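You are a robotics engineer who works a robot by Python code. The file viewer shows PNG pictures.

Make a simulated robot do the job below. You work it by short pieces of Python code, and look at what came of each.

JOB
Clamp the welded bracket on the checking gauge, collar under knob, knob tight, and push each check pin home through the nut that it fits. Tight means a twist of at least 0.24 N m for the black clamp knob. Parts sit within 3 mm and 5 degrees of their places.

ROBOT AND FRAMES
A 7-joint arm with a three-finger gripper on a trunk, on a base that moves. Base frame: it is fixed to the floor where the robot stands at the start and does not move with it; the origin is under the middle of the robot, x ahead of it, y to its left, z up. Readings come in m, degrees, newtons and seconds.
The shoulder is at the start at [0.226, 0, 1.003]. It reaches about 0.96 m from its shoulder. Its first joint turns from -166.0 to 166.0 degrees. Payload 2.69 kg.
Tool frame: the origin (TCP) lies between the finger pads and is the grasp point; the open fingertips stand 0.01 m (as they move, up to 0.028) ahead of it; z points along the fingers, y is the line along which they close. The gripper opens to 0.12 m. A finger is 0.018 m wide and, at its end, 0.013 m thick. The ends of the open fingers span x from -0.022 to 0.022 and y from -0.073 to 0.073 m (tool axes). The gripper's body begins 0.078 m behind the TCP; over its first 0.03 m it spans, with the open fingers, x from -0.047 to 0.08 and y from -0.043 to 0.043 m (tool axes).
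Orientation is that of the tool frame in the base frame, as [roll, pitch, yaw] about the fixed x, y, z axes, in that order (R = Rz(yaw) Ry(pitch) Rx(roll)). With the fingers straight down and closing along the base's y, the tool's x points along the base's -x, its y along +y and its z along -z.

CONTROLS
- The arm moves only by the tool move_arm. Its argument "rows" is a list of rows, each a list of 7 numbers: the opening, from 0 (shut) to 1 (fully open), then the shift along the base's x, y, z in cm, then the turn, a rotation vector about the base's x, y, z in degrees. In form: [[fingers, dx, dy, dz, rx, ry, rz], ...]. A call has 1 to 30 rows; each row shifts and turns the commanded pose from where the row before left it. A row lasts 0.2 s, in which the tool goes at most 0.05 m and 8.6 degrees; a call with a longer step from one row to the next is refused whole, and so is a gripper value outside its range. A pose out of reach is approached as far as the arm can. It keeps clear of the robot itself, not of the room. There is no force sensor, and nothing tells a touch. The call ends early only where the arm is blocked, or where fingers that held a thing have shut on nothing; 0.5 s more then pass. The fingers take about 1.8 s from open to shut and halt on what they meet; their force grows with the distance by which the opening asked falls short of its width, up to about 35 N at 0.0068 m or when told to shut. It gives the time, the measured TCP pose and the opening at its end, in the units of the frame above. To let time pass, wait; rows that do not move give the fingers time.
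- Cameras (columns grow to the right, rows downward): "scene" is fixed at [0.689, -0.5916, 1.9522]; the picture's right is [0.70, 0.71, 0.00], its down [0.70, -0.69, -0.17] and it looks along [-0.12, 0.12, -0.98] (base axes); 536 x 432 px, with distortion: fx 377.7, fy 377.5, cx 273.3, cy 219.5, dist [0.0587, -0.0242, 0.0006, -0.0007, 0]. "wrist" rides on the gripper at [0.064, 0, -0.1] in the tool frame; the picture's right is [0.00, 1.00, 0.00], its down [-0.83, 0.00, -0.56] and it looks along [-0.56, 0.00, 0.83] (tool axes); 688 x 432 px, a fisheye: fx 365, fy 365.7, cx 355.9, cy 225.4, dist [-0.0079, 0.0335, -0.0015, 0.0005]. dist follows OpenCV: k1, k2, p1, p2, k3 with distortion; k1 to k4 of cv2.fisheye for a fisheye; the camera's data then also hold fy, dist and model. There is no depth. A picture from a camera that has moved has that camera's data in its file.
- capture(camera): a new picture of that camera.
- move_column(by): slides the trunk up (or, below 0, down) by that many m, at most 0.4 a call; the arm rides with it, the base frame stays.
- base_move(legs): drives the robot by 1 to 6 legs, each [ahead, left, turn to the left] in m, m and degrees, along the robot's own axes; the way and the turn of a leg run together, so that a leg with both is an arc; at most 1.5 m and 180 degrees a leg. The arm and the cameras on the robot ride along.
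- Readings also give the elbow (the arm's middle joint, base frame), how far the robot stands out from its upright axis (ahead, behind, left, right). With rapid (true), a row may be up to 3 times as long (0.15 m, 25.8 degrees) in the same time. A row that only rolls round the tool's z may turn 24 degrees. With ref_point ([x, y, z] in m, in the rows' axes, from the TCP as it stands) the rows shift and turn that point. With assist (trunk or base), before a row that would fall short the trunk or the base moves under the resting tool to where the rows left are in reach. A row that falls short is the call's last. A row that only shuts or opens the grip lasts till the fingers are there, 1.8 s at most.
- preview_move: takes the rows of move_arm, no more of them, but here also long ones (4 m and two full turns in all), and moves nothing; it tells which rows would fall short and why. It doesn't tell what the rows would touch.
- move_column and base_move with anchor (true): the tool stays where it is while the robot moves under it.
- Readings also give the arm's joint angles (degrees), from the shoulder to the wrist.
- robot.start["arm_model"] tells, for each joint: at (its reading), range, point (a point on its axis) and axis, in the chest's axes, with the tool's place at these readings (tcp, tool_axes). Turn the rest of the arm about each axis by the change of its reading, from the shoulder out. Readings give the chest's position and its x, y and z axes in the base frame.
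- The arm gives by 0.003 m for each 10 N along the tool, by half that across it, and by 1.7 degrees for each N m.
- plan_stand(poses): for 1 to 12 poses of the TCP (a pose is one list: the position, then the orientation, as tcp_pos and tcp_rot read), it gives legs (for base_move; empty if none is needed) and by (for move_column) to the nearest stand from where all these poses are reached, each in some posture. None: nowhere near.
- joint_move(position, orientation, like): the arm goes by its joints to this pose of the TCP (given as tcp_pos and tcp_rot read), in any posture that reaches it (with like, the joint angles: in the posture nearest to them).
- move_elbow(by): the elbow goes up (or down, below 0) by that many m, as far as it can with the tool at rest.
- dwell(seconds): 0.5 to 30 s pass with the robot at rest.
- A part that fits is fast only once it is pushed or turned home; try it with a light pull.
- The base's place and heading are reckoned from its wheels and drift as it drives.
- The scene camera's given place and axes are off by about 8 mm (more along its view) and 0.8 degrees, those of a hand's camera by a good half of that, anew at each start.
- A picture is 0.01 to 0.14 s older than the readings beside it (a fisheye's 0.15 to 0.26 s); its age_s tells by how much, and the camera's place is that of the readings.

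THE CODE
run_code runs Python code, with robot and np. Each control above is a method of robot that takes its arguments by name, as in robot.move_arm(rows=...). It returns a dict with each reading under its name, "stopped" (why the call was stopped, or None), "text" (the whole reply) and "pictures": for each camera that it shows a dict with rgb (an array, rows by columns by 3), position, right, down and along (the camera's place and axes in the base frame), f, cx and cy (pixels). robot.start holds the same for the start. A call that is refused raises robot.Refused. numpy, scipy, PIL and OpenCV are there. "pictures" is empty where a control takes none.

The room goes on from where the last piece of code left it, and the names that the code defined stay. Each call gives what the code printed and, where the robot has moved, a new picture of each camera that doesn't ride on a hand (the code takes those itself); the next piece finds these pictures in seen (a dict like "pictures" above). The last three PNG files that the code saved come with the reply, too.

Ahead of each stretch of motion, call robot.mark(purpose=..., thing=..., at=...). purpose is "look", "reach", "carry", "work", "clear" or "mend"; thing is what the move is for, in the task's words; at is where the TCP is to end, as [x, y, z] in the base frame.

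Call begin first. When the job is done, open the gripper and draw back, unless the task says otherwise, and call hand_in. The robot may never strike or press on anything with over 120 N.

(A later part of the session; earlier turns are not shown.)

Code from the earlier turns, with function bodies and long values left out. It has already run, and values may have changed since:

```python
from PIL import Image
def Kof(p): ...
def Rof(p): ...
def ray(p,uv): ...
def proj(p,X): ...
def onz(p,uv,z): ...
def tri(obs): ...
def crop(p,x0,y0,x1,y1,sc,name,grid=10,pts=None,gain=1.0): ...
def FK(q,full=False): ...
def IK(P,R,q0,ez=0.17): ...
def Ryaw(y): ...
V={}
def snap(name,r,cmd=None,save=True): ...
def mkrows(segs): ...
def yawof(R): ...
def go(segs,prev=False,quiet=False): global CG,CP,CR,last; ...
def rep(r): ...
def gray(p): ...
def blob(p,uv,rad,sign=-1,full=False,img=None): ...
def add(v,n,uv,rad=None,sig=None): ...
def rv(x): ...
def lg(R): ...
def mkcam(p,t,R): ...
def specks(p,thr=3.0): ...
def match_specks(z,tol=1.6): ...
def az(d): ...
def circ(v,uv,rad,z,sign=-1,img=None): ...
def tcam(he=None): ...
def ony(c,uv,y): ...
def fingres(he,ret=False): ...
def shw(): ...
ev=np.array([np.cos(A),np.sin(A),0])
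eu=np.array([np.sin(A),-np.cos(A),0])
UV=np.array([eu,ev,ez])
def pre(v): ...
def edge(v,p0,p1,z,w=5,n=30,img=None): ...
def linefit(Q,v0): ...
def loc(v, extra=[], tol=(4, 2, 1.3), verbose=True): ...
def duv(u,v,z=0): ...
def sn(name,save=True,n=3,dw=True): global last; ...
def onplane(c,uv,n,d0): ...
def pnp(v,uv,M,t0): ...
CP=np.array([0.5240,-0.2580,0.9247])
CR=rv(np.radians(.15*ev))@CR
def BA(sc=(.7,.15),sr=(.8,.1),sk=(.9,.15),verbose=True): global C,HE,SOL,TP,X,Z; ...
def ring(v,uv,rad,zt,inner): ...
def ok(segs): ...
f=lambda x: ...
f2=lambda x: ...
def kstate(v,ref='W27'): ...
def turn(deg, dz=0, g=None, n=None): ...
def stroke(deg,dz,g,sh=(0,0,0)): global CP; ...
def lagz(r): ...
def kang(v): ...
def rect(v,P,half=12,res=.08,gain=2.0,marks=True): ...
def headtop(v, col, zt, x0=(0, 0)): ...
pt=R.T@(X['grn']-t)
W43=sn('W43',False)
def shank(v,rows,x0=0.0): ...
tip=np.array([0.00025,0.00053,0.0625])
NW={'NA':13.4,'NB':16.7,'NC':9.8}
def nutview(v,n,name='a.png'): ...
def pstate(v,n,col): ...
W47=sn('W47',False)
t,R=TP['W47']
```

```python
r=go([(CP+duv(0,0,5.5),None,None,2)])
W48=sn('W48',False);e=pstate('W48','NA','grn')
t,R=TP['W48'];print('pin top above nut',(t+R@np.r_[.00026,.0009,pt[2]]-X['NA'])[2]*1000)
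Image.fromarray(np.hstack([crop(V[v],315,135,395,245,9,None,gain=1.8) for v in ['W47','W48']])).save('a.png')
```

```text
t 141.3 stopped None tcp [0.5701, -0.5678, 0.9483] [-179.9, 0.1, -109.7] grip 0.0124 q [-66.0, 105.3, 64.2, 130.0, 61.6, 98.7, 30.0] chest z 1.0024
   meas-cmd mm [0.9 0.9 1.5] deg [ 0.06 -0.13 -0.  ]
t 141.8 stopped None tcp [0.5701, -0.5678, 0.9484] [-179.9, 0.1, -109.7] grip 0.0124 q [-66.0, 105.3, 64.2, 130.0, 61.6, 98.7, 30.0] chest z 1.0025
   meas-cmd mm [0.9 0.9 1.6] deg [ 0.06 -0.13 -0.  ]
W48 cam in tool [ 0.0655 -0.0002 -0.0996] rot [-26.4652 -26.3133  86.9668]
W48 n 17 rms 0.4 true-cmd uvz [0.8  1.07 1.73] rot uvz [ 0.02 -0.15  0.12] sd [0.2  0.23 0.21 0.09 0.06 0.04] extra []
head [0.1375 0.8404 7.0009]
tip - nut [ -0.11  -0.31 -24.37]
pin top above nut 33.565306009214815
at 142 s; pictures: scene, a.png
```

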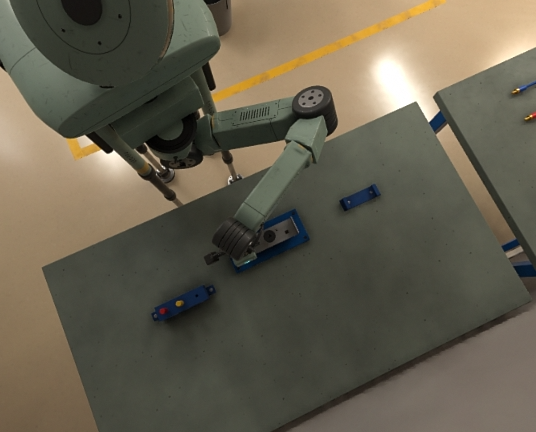

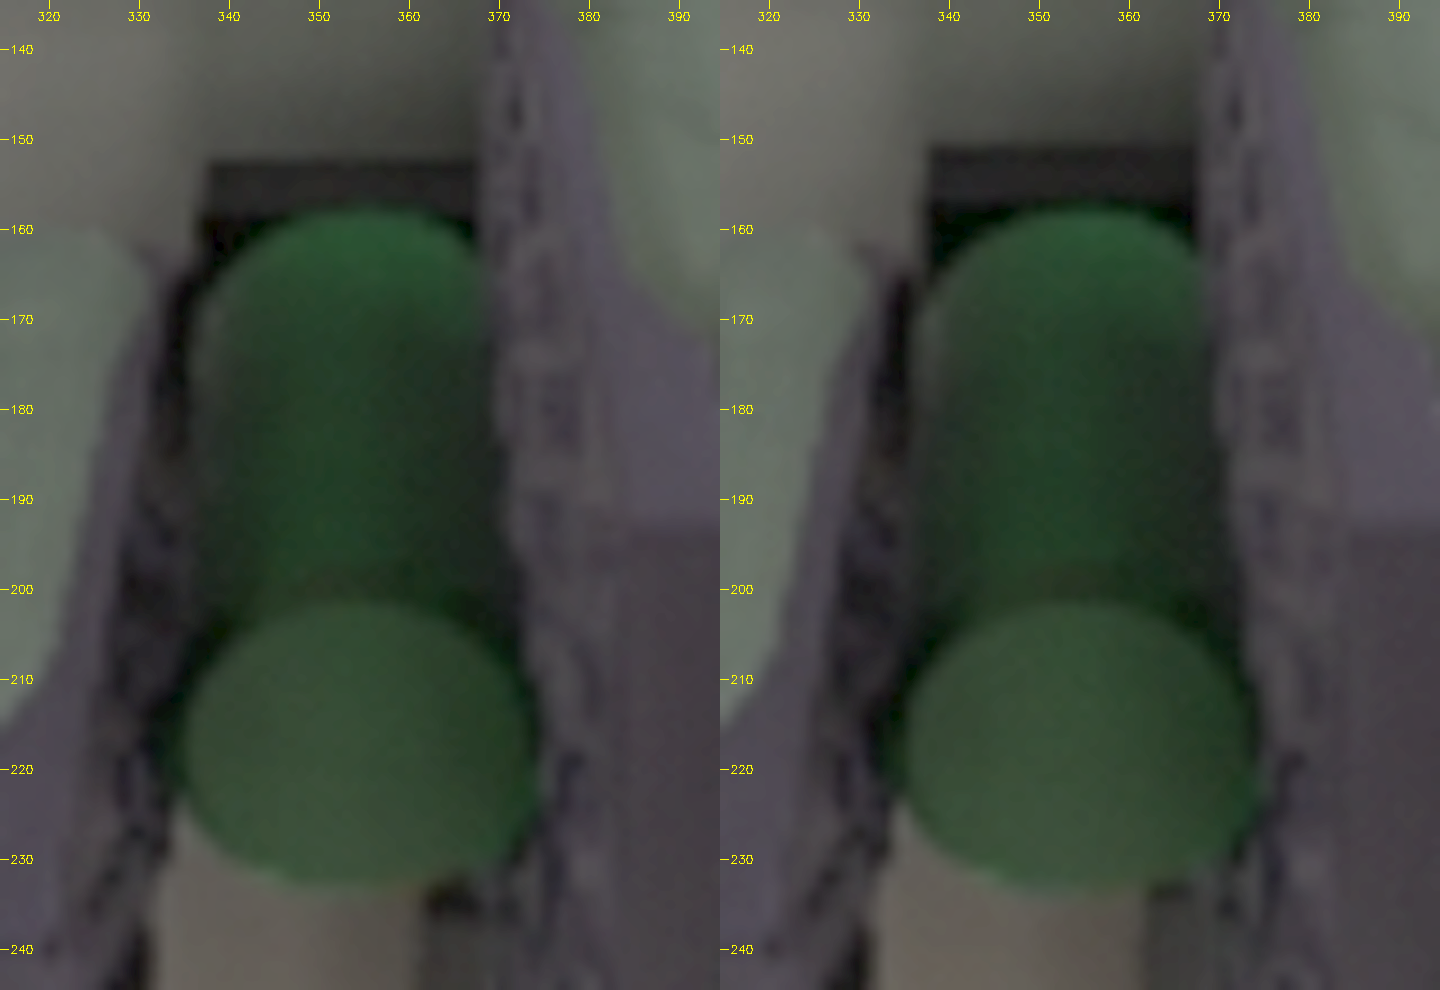

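```python
Pz=CP.copy()
r=go([(CP+duv(0,0,34),None,None,4,'io'),(CP+duv(0,0,20),None,None,4,'io')])
def depth(name,n='NA',col='grn'):
    sn(name,False);t,R=loc(name);h=headtop(name,col,pt[2]);d=(t+R@np.r_[.00026,.0009,pt[2]]-X[n])[2]*1000;print('   >>> head',h.round(2),'pin top above nut',round(d,2),'true-cmd z',round((t-CP)[2]*1000,2));return d
if r['tcp_pos'][2]-CP[2]<.0035:
    r=go([(Pz+duv(0,0,0),None,.04,5,'o')]);depth('W49')
    r=go([(Pz+duv(0,0,-2.3),None,.04,2)]);depth('W50')
    r=go([(Pz+duv(0,0,-9),None,.04,3)]);depth('W51')
Image.fromarray(np.hstack([crop(V[v],315,135,395,245,6,None,gain=1.8) for v in list(V)[-3:]])).save('a.png')
```

```text
t 143.7 stopped None tcp [0.5699, -0.5684, 0.9691] [-179.9, 0.1, -109.7] grip 0.0124 q [-65.7, 106.6, 61.8, 128.1, 59.3, 100.4, 30.3] chest z 1.0025
   meas-cmd mm [0.7 0.3 2.3] deg [ 0.06 -0.13 -0.  ]
t 145.2 stopped None tcp [0.5706, -0.5687, 0.9483] [-179.8, 0.2, -109.7] grip 0.0124 q [-65.9, 105.3, 64.1, 130.1, 61.7, 98.8, 29.9] chest z 1.0025
   meas-cmd mm [1.4 0.  1.5] deg [ 0.12 -0.26 -0.  ]
t 145.7 stopped None tcp [0.5706, -0.5687, 0.9482] [-179.8, 0.2, -109.7] grip 0.0124 q [-65.9, 105.3, 64.1, 130.1, 61.7, 98.8, 29.9] chest z 1.0025
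   meas-cmd mm [1.4 0.  1.4] deg [ 0.12 -0.26 -0.  ]
W49 cam in tool [ 0.0644 -0.0005 -0.099 ] rot [-26.4897 -26.4048  86.9003]
W49 n 16 rms 0.39 true-cmd uvz [0.58 0.65 1.56] rot uvz [ 0.13 -0.2   0.13] sd [0.22 0.24 0.25 0.08 0.06 0.05] extra []
   >>> head [0.19 0.91 6.86] pin top above nut 33.39 true-cmd z 1.56
t 146.3 stopped None tcp [0.5711, -0.5689, 0.947] [-179.7, 0.3, -109.8] grip 0.0124 q [-65.8, 105.3, 64.4, 130.3, 62.0, 98.7, 29.7] chest z 1.0026
   meas-cmd mm [ 1.9 -0.2  2.5] deg [ 0.18 -0.38 -0.1 ]
t 146.8 stopped None tcp [0.5711, -0.5689, 0.947] [-179.7, 0.3, -109.8] grip 0.0124 q [-65.8, 105.3, 64.4, 130.3, 62.0, 98.7, 29.7] chest z 1.0025
   meas-cmd mm [ 1.9 -0.2  2.5] deg [ 0.18 -0.38 -0.1 ]
W50 cam in tool [ 0.0653 -0.0001 -0.098 ] rot [-26.5831 -26.3874  86.747 ]
W50 n 16 rms 0.46 true-cmd uvz [0.49 0.53 2.17] rot uvz [ 0.28 -0.28  0.15] sd [0.23 0.23 0.22 0.08 0.06 0.05] extra []
   >>> head [0.21 0.84 6.89] pin top above nut 31.7 true-cmd z 2.17
t 147.7 stopped None tcp [0.5711, -0.5689, 0.9469] [-179.6, 0.4, -109.6] grip 0.0124 q [-65.8, 105.2, 64.5, 130.4, 62.2, 98.6, 29.6] chest z 1.0031
   meas-cmd mm [ 1.9 -0.2  9.1] deg [ 0.24 -0.51  0.1 ]
t 148.2 stopped None tcp [0.5711, -0.5689, 0.9469] [-179.6, 0.4, -109.6] grip 0.0124 q [-65.8, 105.2, 64.5, 130.3, 62.2, 98.6, 29.6] chest z 1.0029
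   meas-cmd mm [ 1.9 -0.2  9.1] deg [ 0.24 -0.51  0.1 ]
W51 cam in tool [ 0.065   0.0002 -0.0981] rot [-26.4219 -26.3673  86.8942]
W51 n 15 rms 0.32 true-cmd uvz [0.62 0.44 8.7 ] rot uvz [ 0.34 -0.38  0.21] sd [0.23 0.23 0.22 0.09 0.06 0.05] extra []
   >>> head [0.37 0.7  6.98] pin top above nut 31.53 true-cmd z 8.7
at 148 s; pictures: scene, a.png
```

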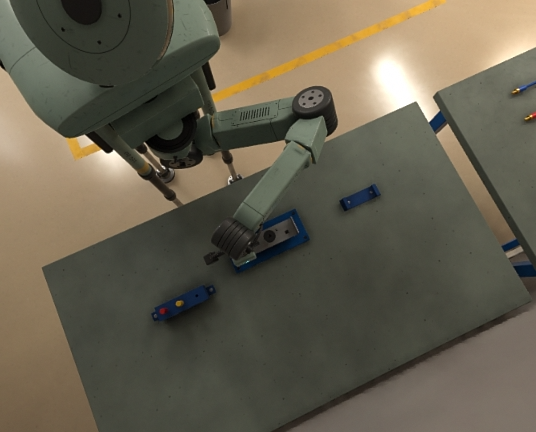

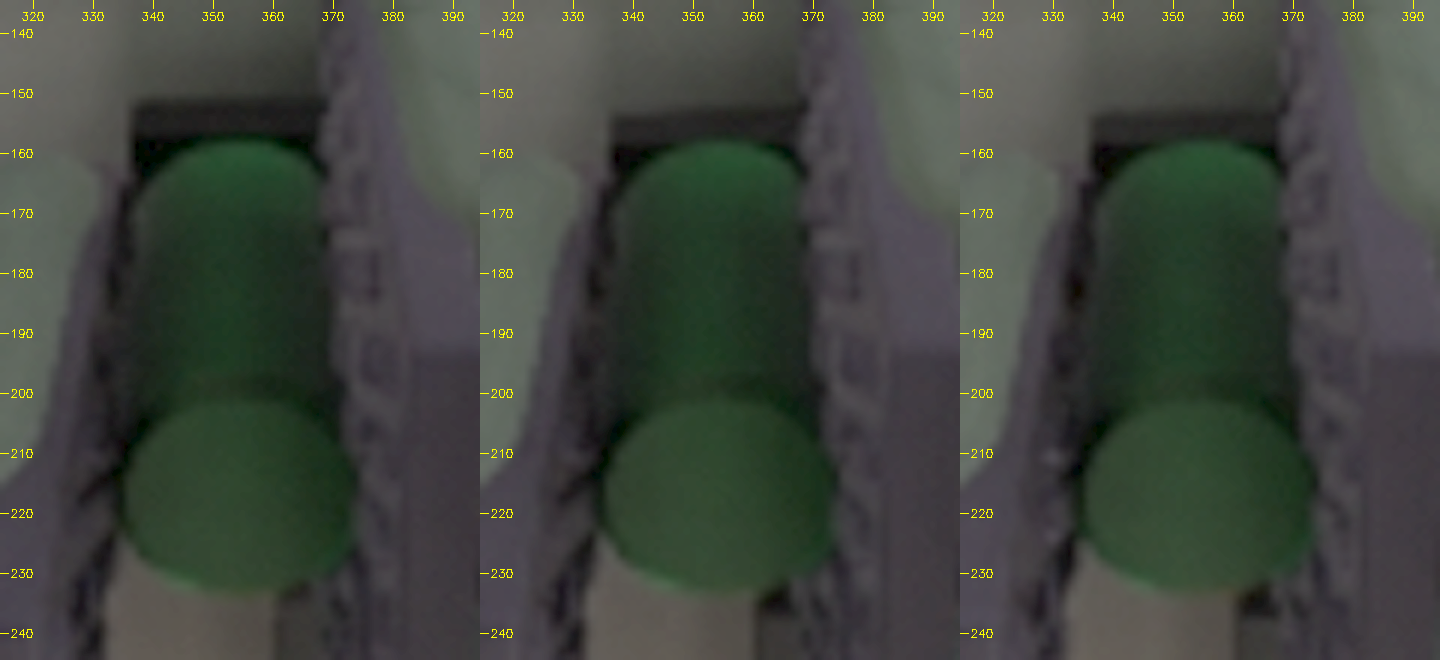

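```python
robot.mark(purpose='clear',thing='green check pin',at=list(CP+duv(0,0,45)))
r=go([(CP+duv(0,0,6),None,None,1),(None,None,.24,1)])
tg=np.r_[X['yel'][:2],0.929]+duv(.7,0.2)-duv(1.3,1.15,1.4)
robot.mark(purpose='reach',thing='yellow check pin',at=list(tg))
seg=[(CP+duv(0,0,30),None,.24,2,'i'),(CP+duv(6,-25,42),None,.24,1),(tg+duv(-6,25,48),None,.24,5),(tg+duv(0,0,32),None,.24,2),(tg,None,.24,4,'o')]
if ok(seg):
    r=go(seg);W52=sn('W52',True);t,R=loc('W52');pt=R.T@(X['yel']-t);print('pin in tool',pt*1000,headtop('W52','yel',pt[2]))
    crop(W52,270,110,440,270,7,'a.png',gain=1.6,pts=[proj(C['W52'],X['yel'])]);
```

```text
t 149.1 stopped None tcp [0.5701, -0.568, 0.945] [-179.7, -0.1, -109.6] grip 0.0295 q [-66.0, 104.9, 64.4, 130.3, 62.0, 98.5, 29.8] chest z 1.0022
   meas-cmd mm [0.9 0.7 1.2] deg [-0.2  -0.25  0.1 ]
every row is in reach
t 152.2 stopped None tcp [0.5495, -0.7837, 0.9288] [-179.7, -0.1, -109.6] grip 0.0295 q [-27.4, 109.8, 76.4, 116.0, 66.5, 92.8, 8.2] chest z 1.0026
   meas-cmd mm [-0.3  0.6  1.2] deg [-0.2  -0.25  0.1 ]
t 152.7 stopped None tcp [0.5495, -0.7838, 0.9292] [-179.7, -0.1, -109.6] grip 0.0295 q [-27.5, 109.8, 76.4, 116.0, 66.5, 92.8, 8.2] chest z 1.0026
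   meas-cmd mm [-0.3  0.5  1.6] deg [-0.2  -0.25  0.1 ]
W52 cam in tool [ 0.0643 -0.0004 -0.1003] rot [-26.6028 -26.3019  86.9603]
W52 n 26 rms 0.32 true-cmd uvz [0.47 0.72 1.79] rot uvz [-0.11 -0.23  0.19] sd [0.16 0.12 0.11 0.06 0.04 0.03] extra []
pin in tool [-0.2425 -0.1082  5.1523] [-0.0533 -0.036   6.9913]
at 153 s; pictures: scene, W52.png, a.png
```

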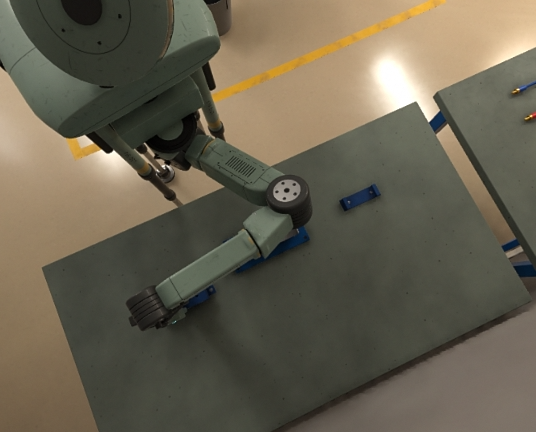

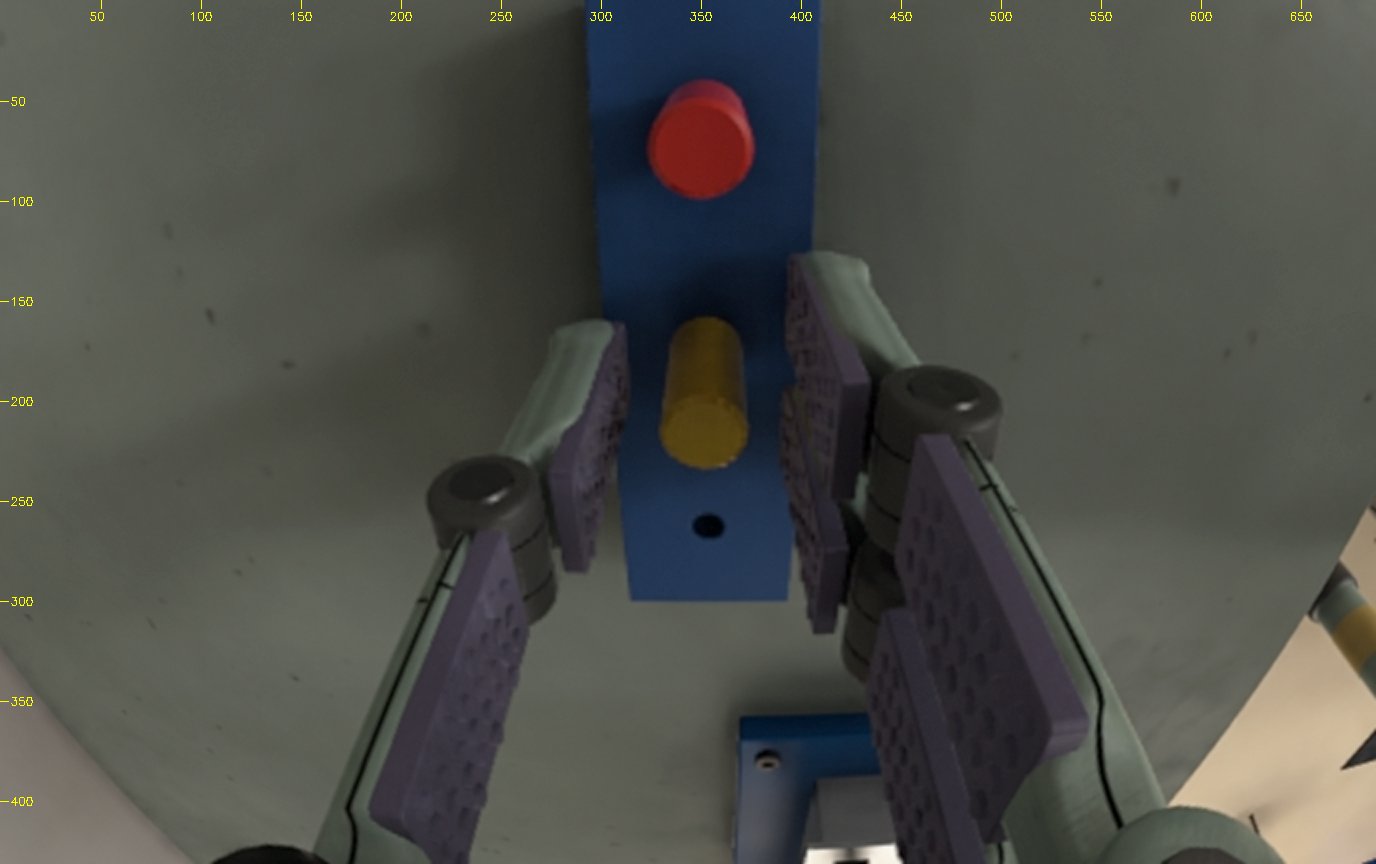

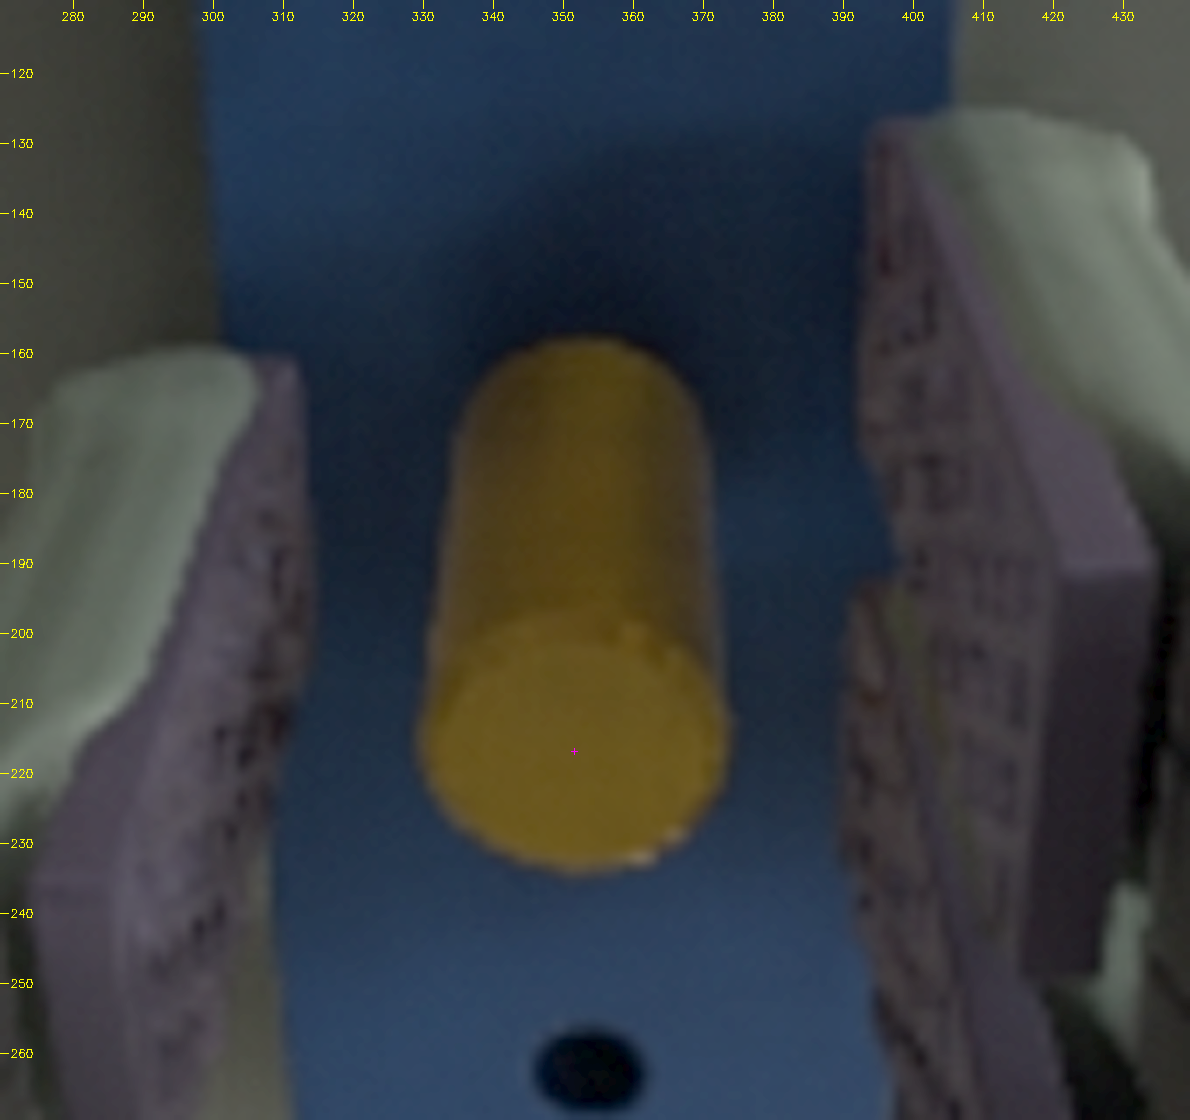

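```python
print('rack top',tri([(C['W43'],blob(W43,(355,130.5),7)),(C['W52'],blob(W52,(353.7,262.5),7))]))
r=go([(CP+duv(.65,0,0),None,.18,1),(None,None,.065,1)])
robot.mark(purpose='carry',thing='yellow check pin',at=list(CP+duv(0,0,56)))
if .011<r['grip_width']<.015:
    r=go([(CP+duv(0,0,56),None,None,6,'io')])
W53=sn('W53',True);t,R=loc('W53');print(headtop('W53','yel',pt[2]));print(shank('W53',[150,152,154,156]))
crop(W53,305,95,405,245,9,'a.png',gain=1.6);
```

```text
rack top (array([ 0.5655, -0.7412,  0.8926]), [array([-0., -0.]), array([0.1, 0. ])])
t 153.9 stopped None tcp [0.552, -0.7841, 0.9292] [-179.7, -0.1, -109.6] grip 0.0128 q [-27.3, 109.8, 76.5, 115.7, 66.5, 92.8, 8.3] chest z 1.0026
   meas-cmd mm [1.6 0.4 1.6] deg [-0.2  -0.25  0.1 ]
t 155.6 stopped None tcp [0.5508, -0.7833, 0.9853] [-179.7, -0.1, -109.6] grip 0.0121 q [-27.2, 113.4, 71.2, 111.1, 61.4, 97.5, 9.9] chest z 1.0026
   meas-cmd mm [0.4 1.2 1.7] deg [-0.2  -0.25  0.1 ]
t 156.1 stopped None tcp [0.5507, -0.7832, 0.9856] [-179.7, -0.1, -109.6] grip 0.0121 q [-27.2, 113.4, 71.2, 111.1, 61.4, 97.5, 9.9] chest z 1.0026
   meas-cmd mm [0.3 1.3 2. ] deg [-0.2  -0.25  0.1 ]
W53 cam in tool [ 0.0668 -0.0006 -0.0991] rot [-26.5248 -26.329   86.9111]
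W53 n 28 rms 0.25 true-cmd uvz [-0.17  0.73  1.99] rot uvz [-0.14 -0.24  0.2 ] sd [0.18 0.19 0.13 0.07 0.04 0.02] extra []
[0.5177 1.0931 6.9894]
[[150.     348.75   359.8      0.5193  61.6397   5.0653]
 [152.     348.45   360.05     0.5188  59.2108   5.2459]
 [154.     348.4    360.       0.5072  56.8465   5.1764]
 [156.     351.65   359.9      1.2075  54.538    3.6332]]
at 156 s; pictures: scene, W53.png, a.png
```

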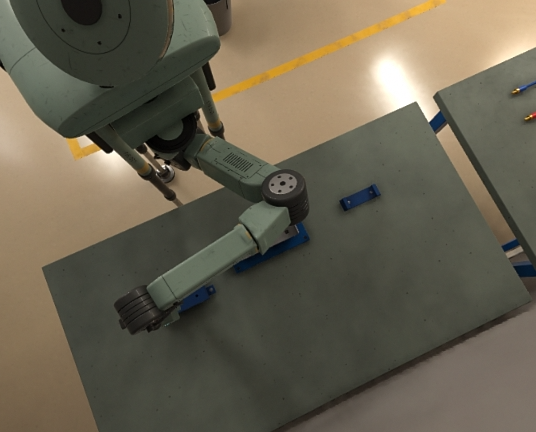

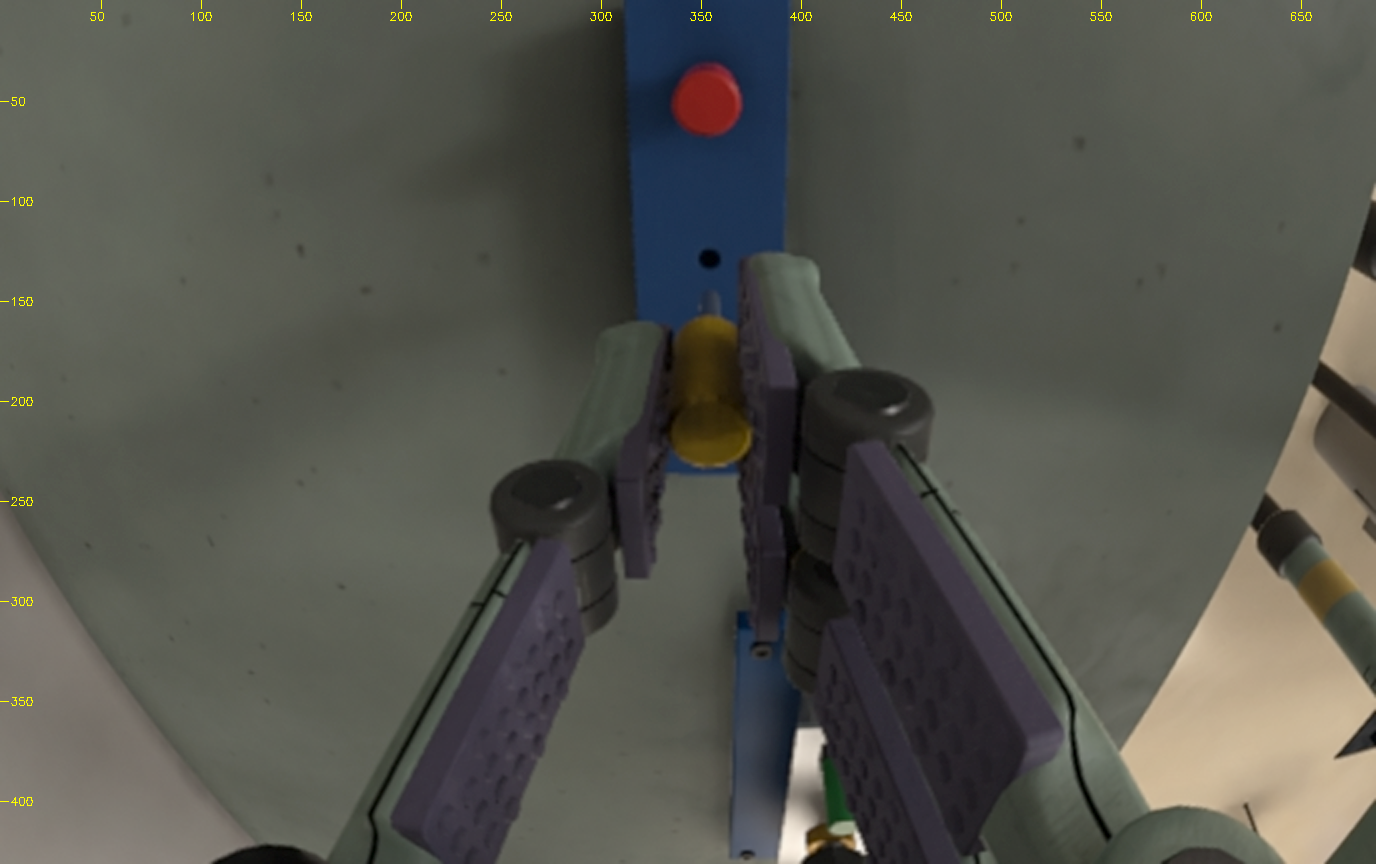

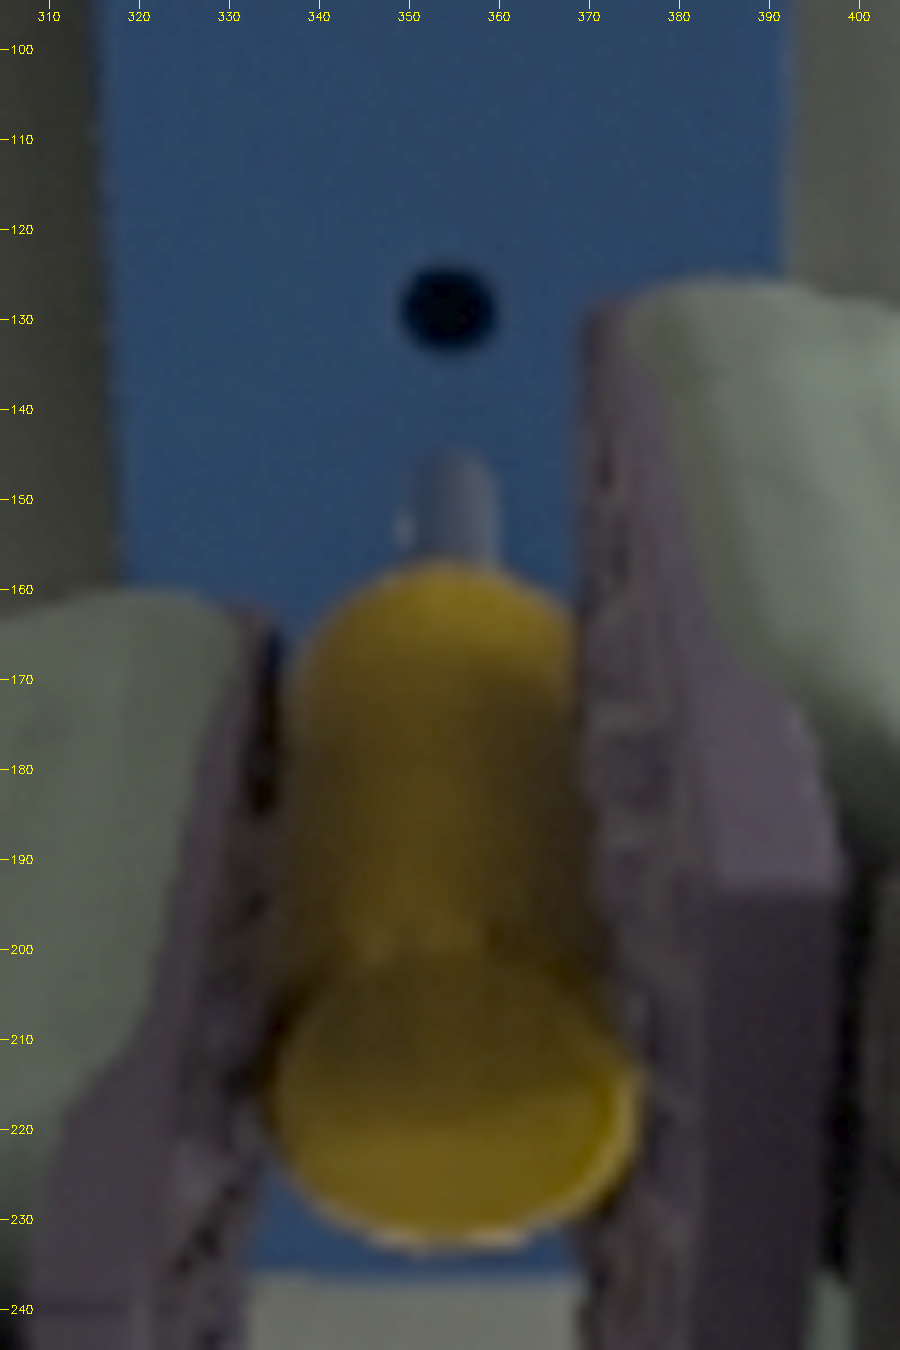

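```python
tip=np.array([0.00005,0.00052,0.0630])
tg=np.r_[X['NC'][:2],X['NC'][2]+tip[2]+.0045]+duv(.3,0)-duv(.9,.9,1.3)
robot.mark(purpose='carry',thing='yellow check pin',at=list(tg))
seg=[(CP+duv(-8,100,32),None,None,3,'i'),(tg+duv(14,-40,40),None,None,5),(tg+duv(2,-6,22),None,None,2),(tg,None,None,3,'o')]
go(seg,prev=True)
if ok(seg):
    r=go(seg);W54=sn('W54',False);e=pstate('W54','NC','yel')
```

```text
13 4.387482193696059 0.0
every row is in reach
every row is in reach
t 158.9 stopped None tcp [0.6128, -0.445, 0.9772] [-179.7, -0.2, -109.6] grip 0.0121 q [-82.4, 105.4, 63.5, 121.3, 62.4, 103.0, 54.0] chest z 1.0034
   meas-cmd mm [0.6 0.6 1.9] deg [-0.29 -0.22  0.1 ]
t 159.4 stopped None tcp [0.6128, -0.4451, 0.9774] [-179.7, -0.1, -109.6] grip 0.0121 q [-82.4, 105.4, 63.5, 121.3, 62.4, 103.0, 53.9] chest z 1.0034
   meas-cmd mm [0.6 0.5 2.1] deg [-0.2  -0.25  0.1 ]
W54 cam in tool [ 0.0647 -0.0014 -0.0976] rot [-26.599  -26.2511  87.0354]
W54 n 28 rms 0.28 true-cmd uvz [0.21 1.   2.24] rot uvz [-0.1  -0.22  0.19] sd [0.15 0.18 0.15 0.06 0.04 0.03] extra []
head [0.0326 0.5123 6.8994]
tip - nut [-0.67 -0.06  5.44]
at 159 s; pictures: scene, a.png
```

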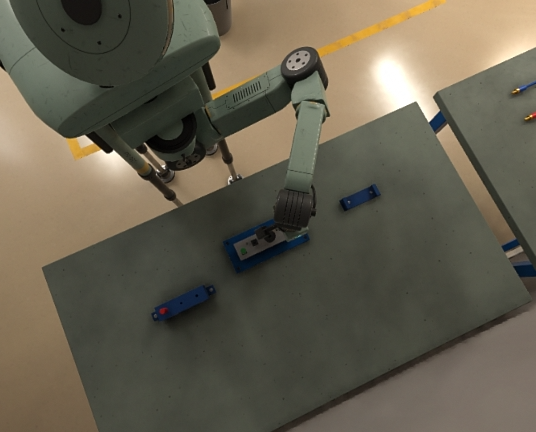

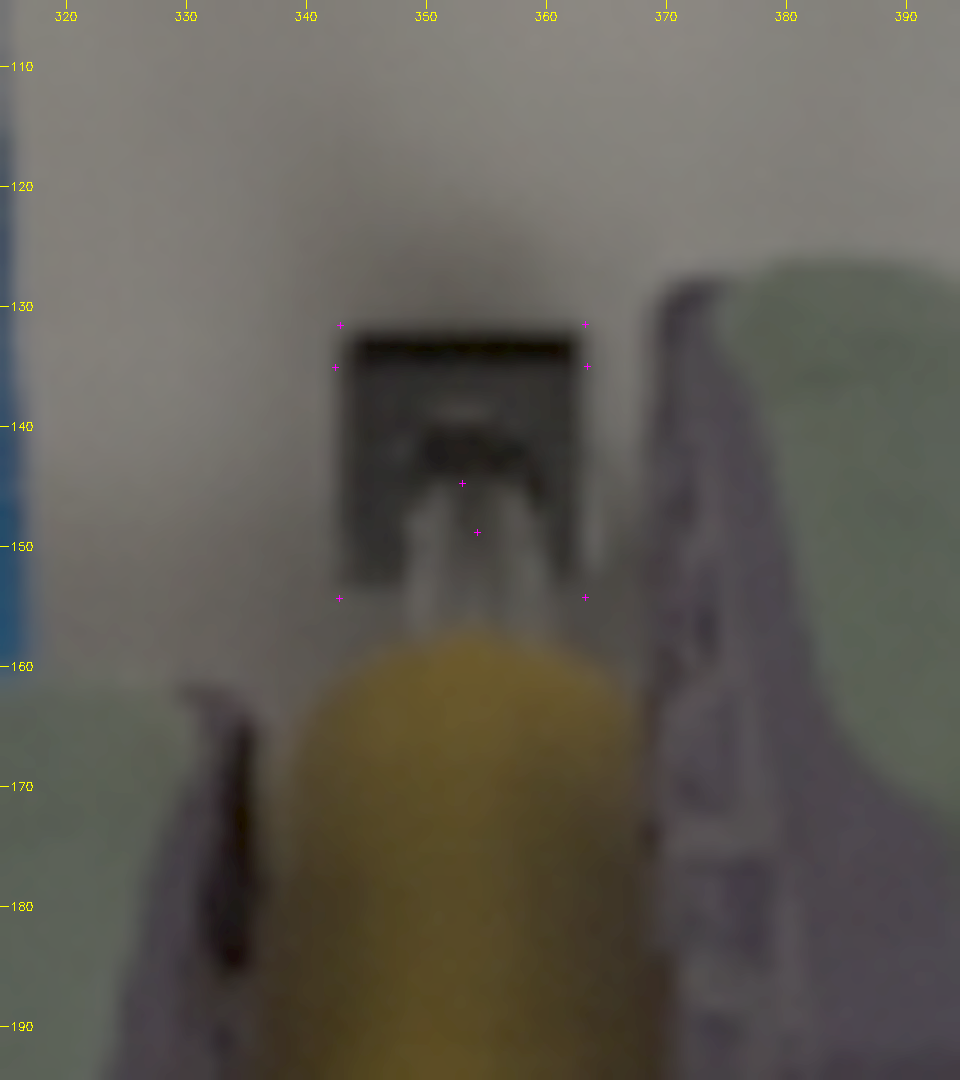

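```python
robot.mark(purpose='work',thing='yellow check pin',at=list(CP+duv(.7,0,-32)))
r=go([(CP+duv(.7,0,-2.5),None,None,2),(CP+duv(.7,0,-9),None,None,3)])
W55=sn('W55',False);e=pstate('W55','NC','yel')
```

```text
t 160.7 stopped None tcp [0.6139, -0.4464, 0.968] [-179.7, -0.1, -109.6] grip 0.0121 q [-82.4, 104.9, 64.5, 122.1, 63.4, 102.3, 53.7] chest z 1.0034
   meas-cmd mm [ 1.  -0.5  1.7] deg [-0.2  -0.25  0.1 ]
t 161.2 stopped None tcp [0.614, -0.4464, 0.968] [-179.7, -0.1, -109.6] grip 0.0121 q [-82.4, 104.8, 64.5, 122.0, 63.4, 102.3, 53.7] chest z 1.0034
   meas-cmd mm [ 1.1 -0.5  1.7] deg [-0.2  -0.25  0.1 ]
W55 cam in tool [ 0.0653 -0.0014 -0.0995] rot [-26.6473 -26.2763  86.9504]
W55 n 31 rms 0.33 true-cmd uvz [0.35 0.59 2.25] rot uvz [-0.07 -0.19  0.21] sd [0.14 0.16 0.13 0.05 0.04 0.03] extra []
head [0.0004 0.5063 6.8674]
tip - nut [ 0.14 -0.44 -3.55]
at 161 s; pictures: scene, a.png
```

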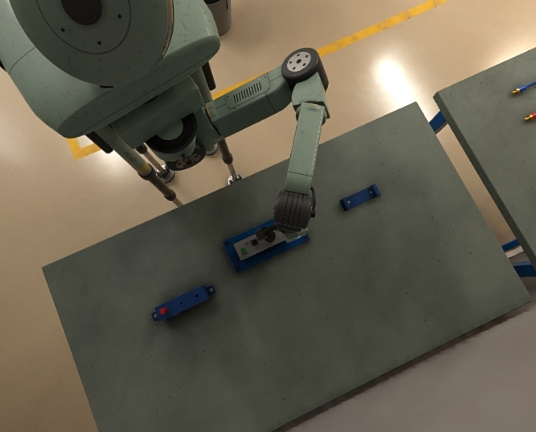

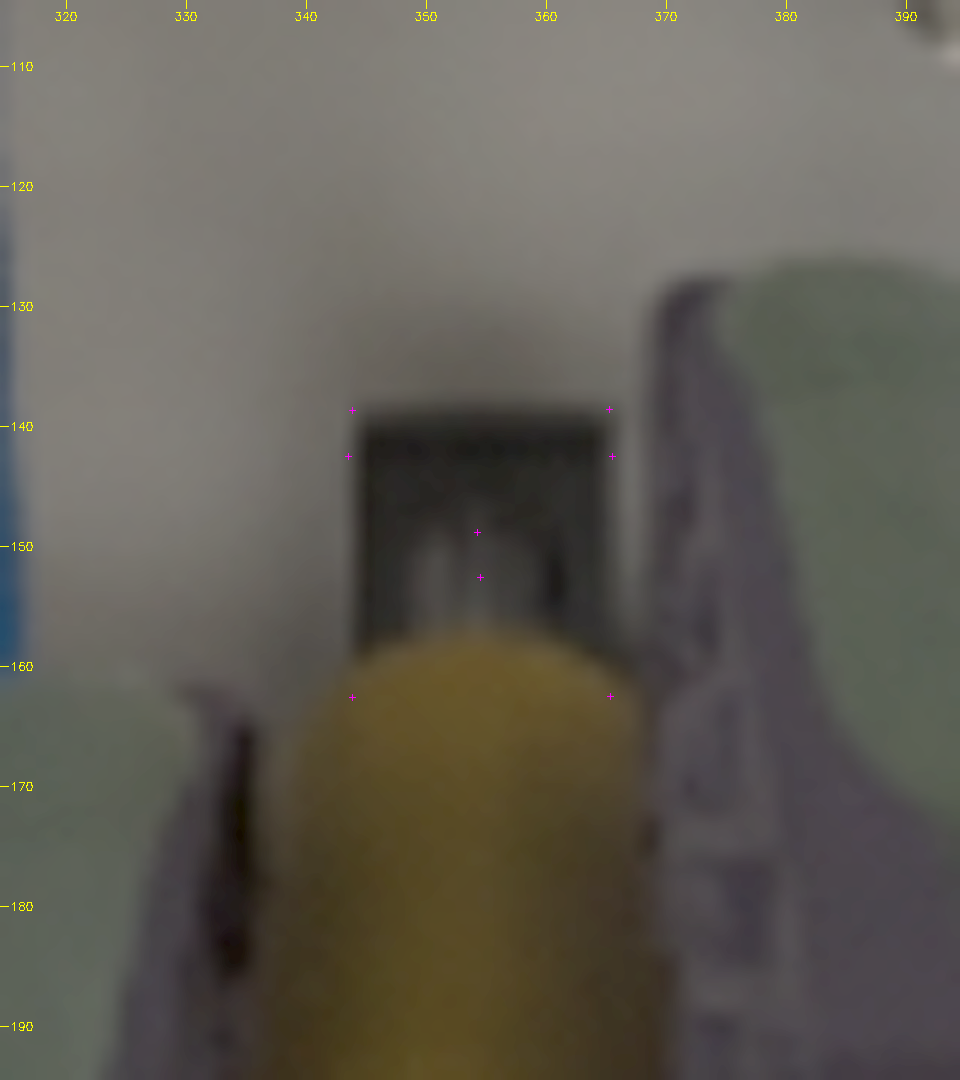

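```python
r=go([(CP+duv(0,.3,-9),None,None,3)])
if r['tcp_pos'][2]-CP[2]<.004:
    r=go([(CP+duv(0,0,-19.5),None,.04,5,'o')])
depth('W56','NC','yel')
crop(W56,295,130,415,260,9,'a.png',gain=1.8);
```

```text
t 162.1 stopped None tcp [0.6132, -0.4457, 0.9596] [-179.7, -0.1, -109.6] grip 0.0121 q [-82.5, 104.1, 65.5, 122.8, 64.4, 101.7, 53.6] chest z 1.0034
   meas-cmd mm [ 0.2 -0.1  2.3] deg [-0.2  -0.25  0.1 ]
t 163.3 stopped None tcp [0.6138, -0.4443, 0.9455] [-179.6, -0.1, -109.5] grip 0.0121 q [-82.7, 103.0, 67.0, 124.0, 66.0, 100.6, 53.4] chest z 1.0037
   meas-cmd mm [0.8 1.3 7.7] deg [-0.23 -0.34  0.2 ]
t 163.8 stopped None tcp [0.6138, -0.4443, 0.9455] [-179.6, -0.1, -109.5] grip 0.0121 q [-82.7, 103.1, 67.0, 124.0, 66.0, 100.6, 53.4] chest z 1.0034
   meas-cmd mm [0.8 1.3 7.7] deg [-0.23 -0.34  0.2 ]
W56 cam in tool [ 0.0668 -0.0017 -0.0987] rot [-26.5717 -26.3779  86.9639]
W56 n 25 rms 0.35 true-cmd uvz [0.49 1.13 7.88] rot uvz [-0.08 -0.33  0.25] sd [0.14 0.14 0.13 0.05 0.04 0.03] extra []
   >>> head [0.09 0.39 6.84] pin top above nut 31.42 true-cmd z 7.88
Traceback (most recent call last):
  File "code80", line 6, in <module>
    crop(W56,295,130,415,260,9,'a.png',gain=1.8);
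         ^^^
NameError: name 'W56' is not defined
at 164 s; pictures: scene
```

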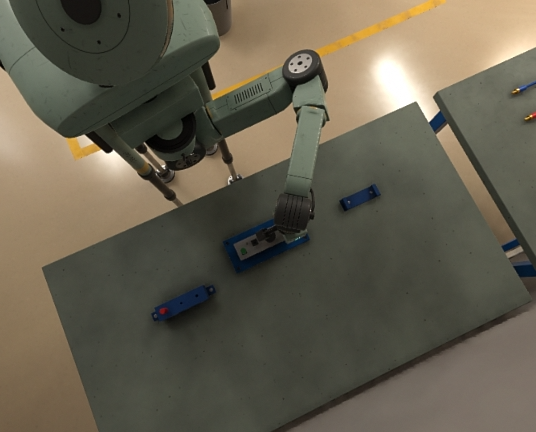

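```python
t,R=TP['W52'];p0=R.T@(X['red']-t);h=headtop('W52','red',p0[2],p0[:2]*1000);print(p0*1000,h);RED=t+R@np.r_[h[:2]/1000,p0[2]];print(RED,X['red'])
robot.mark(purpose='clear',thing='yellow check pin',at=list(CP+duv(0,0,45)))
r=go([(CP+duv(0,0,5),None,None,1),(None,None,.24,1)])
tg=np.r_[RED[:2],0.929]+duv(.7,0.2)-duv(.45,.7,1.8)
robot.mark(purpose='reach',thing='red check pin',at=list(tg))
seg=[(CP+duv(0,0,32),None,.24,2,'i'),(CP+duv(5,-28,46),None,.24,1),(tg+duv(-5,28,50),None,.24,8),(tg+duv(0,0,32),None,.24,2),(tg,None,.24,4,'o')]
if ok(seg):
    r=go(seg);W57=sn('W57',False);t,R=loc('W57');pt=R.T@(RED-t);print('pin in tool',pt*1000,headtop('W57','red',pt[2]))
    crop(W57,270,110,440,270,7,'a.png',gain=1.6,pts=[proj(C['W57'],RED)]);
```

```text
[45.1445 -0.2422  5.242 ] [45.0116 -0.0807  7.0195]
[ 0.5355 -0.8262  0.9242] [ 0.5356 -0.8264  0.9242]
t 164.7 stopped None tcp [0.6133, -0.4462, 0.9454] [-179.6, -0.1, -109.5] grip 0.0293 q [-82.8, 103.1, 66.8, 124.2, 65.9, 100.6, 53.2] chest z 1.003
   meas-cmd mm [ 0.3 -0.6  2.6] deg [-0.23 -0.34  0.2 ]
every row is in reach
t 168.6 stopped None tcp [0.5376, -0.8265, 0.9313] [-179.6, -0.1, -109.5] grip 0.0293 q [-19.7, 110.5, 78.4, 111.7, 67.0, 92.5, 5.0] chest z 1.0025
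   meas-cmd mm [2.  0.3 4.1] deg [-0.23 -0.34  0.2 ]
t 169.1 stopped None tcp [0.5374, -0.8265, 0.9316] [-179.6, -0.1, -109.5] grip 0.0293 q [-19.7, 110.5, 78.4, 111.7, 67.0, 92.5, 5.0] chest z 1.0025
   meas-cmd mm [1.8 0.3 4.4] deg [-0.23 -0.34  0.2 ]
W57 cam in tool [ 0.0648 -0.0006 -0.0979] rot [-26.5298 -26.3759  87.0266]
W57 n 24 rms 0.36 true-cmd uvz [1.18 0.43 3.09] rot uvz [-0.11 -0.34  0.27] sd [0.17 0.12 0.12 0.06 0.04 0.03] extra []
pin in tool [-0.0877  1.4675  6.0375] [-0.1211  1.5036  7.0114]
at 169 s; pictures: scene, a.png
```

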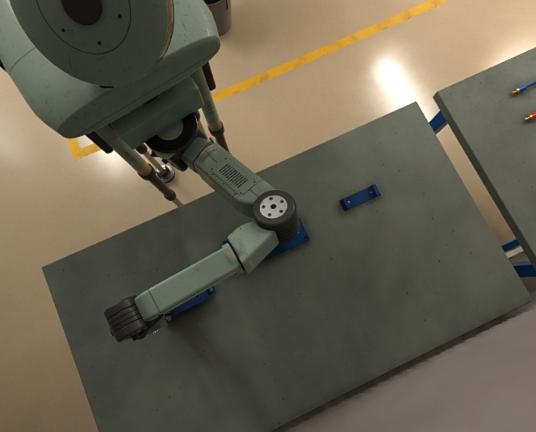

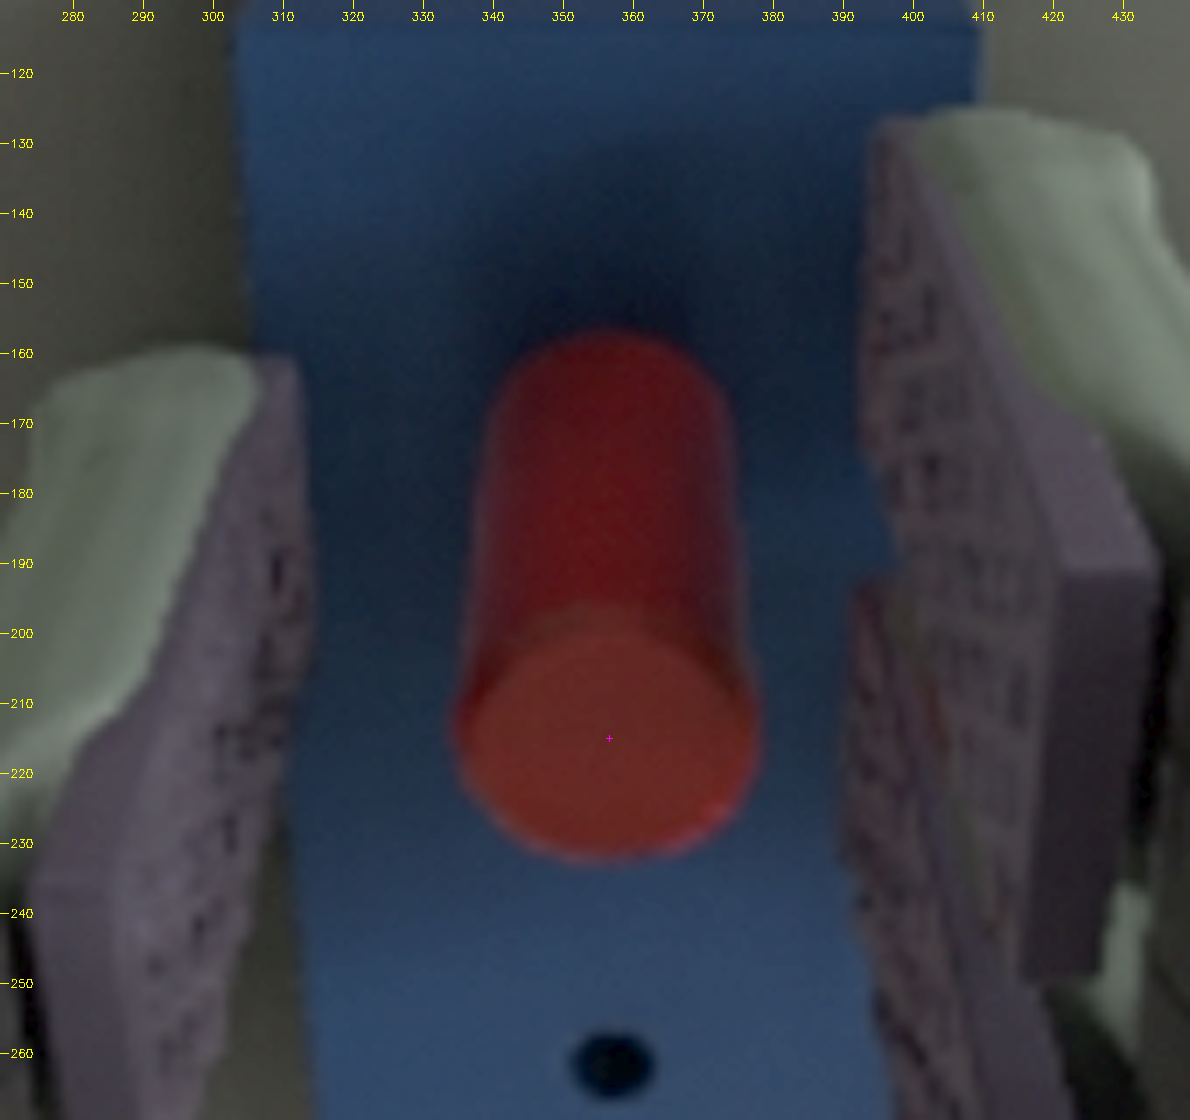

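```python
CR=rv(np.radians(-.1*eu-.25*ev))@CR
r=go([(CP+duv(-.75,0,0),250.3,.18,1),(None,None,.065,1)])
tip=np.array([0.0001,0.00052,0.0640])
tg=np.r_[X['NB'][:2],X['NB'][2]+tip[2]+.005]+duv(.5,0)-duv(1.1,.6,3.1)
robot.mark(purpose='carry',thing='red check pin',at=list(tg))
seg=[(CP+duv(0,0,42),None,None,4,'i'),(CP+duv(0,3,56),None,None,1),(CP+duv(-16,75,88),None,None,2),(tg+duv(7,-30,41),None,None,5),(tg+duv(1,-5,26),None,None,2),(tg,None,None,3,'o')]
if .011<r['grip_width']<.015 and ok(seg):
    r=go(seg);W58=sn('W58',True);e=pstate('W58','NB','red');print(shank('W58',[148,150,152,154]))
```

```text
t 169.9 stopped None tcp [0.5354, -0.8258, 0.9308] [179.8, 0.1, -109.5] grip 0.0125 q [-19.6, 110.5, 78.5, 111.5, 66.6, 92.8, 5.1] chest z 1.0025
   meas-cmd mm [0.5 0.7 3.6] deg [0.16 0.15 0.2 ]
every row is in reach
t 173.6 stopped None tcp [0.5721, -0.5303, 0.9793] [179.8, 0.2, -109.6] grip 0.0125 q [-71.7, 105.7, 59.4, 127.4, 58.2, 103.2, 35.8] chest z 1.0025
   meas-cmd mm [ 0.9 -0.5  1.7] deg [0.26 0.12 0.1 ]
t 174.1 stopped None tcp [0.5723, -0.5303, 0.9792] [179.8, 0.1, -109.5] grip 0.0125 q [-71.7, 105.7, 59.4, 127.5, 58.2, 103.2, 35.8] chest z 1.0025
   meas-cmd mm [ 1.1 -0.5  1.6] deg [0.16 0.15 0.2 ]
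W58 cam in tool [ 0.0644 -0.001  -0.1004] rot [-26.5147 -26.4648  86.8858]
W58 n 27 rms 0.39 true-cmd uvz [ 0.71 -0.05  3.79] rot uvz [0.13 0.17 0.27] sd [0.19 0.18 0.17 0.05 0.04 0.03] extra []
head [0.1047 0.6958 6.8842]
tip - nut [-0.6  -0.61  5.69]
[[148.     345.35   363.3      0.5313  64.1359   8.3424]
 [150.     345.35   363.3      0.5421  61.6395   8.2283]
 [152.     345.35   363.35     0.5637  59.2104   8.1401]
 [154.     345.3    363.4      0.5738  56.8459   8.0768]]
at 174 s; pictures: scene, W58.png, a.png
```

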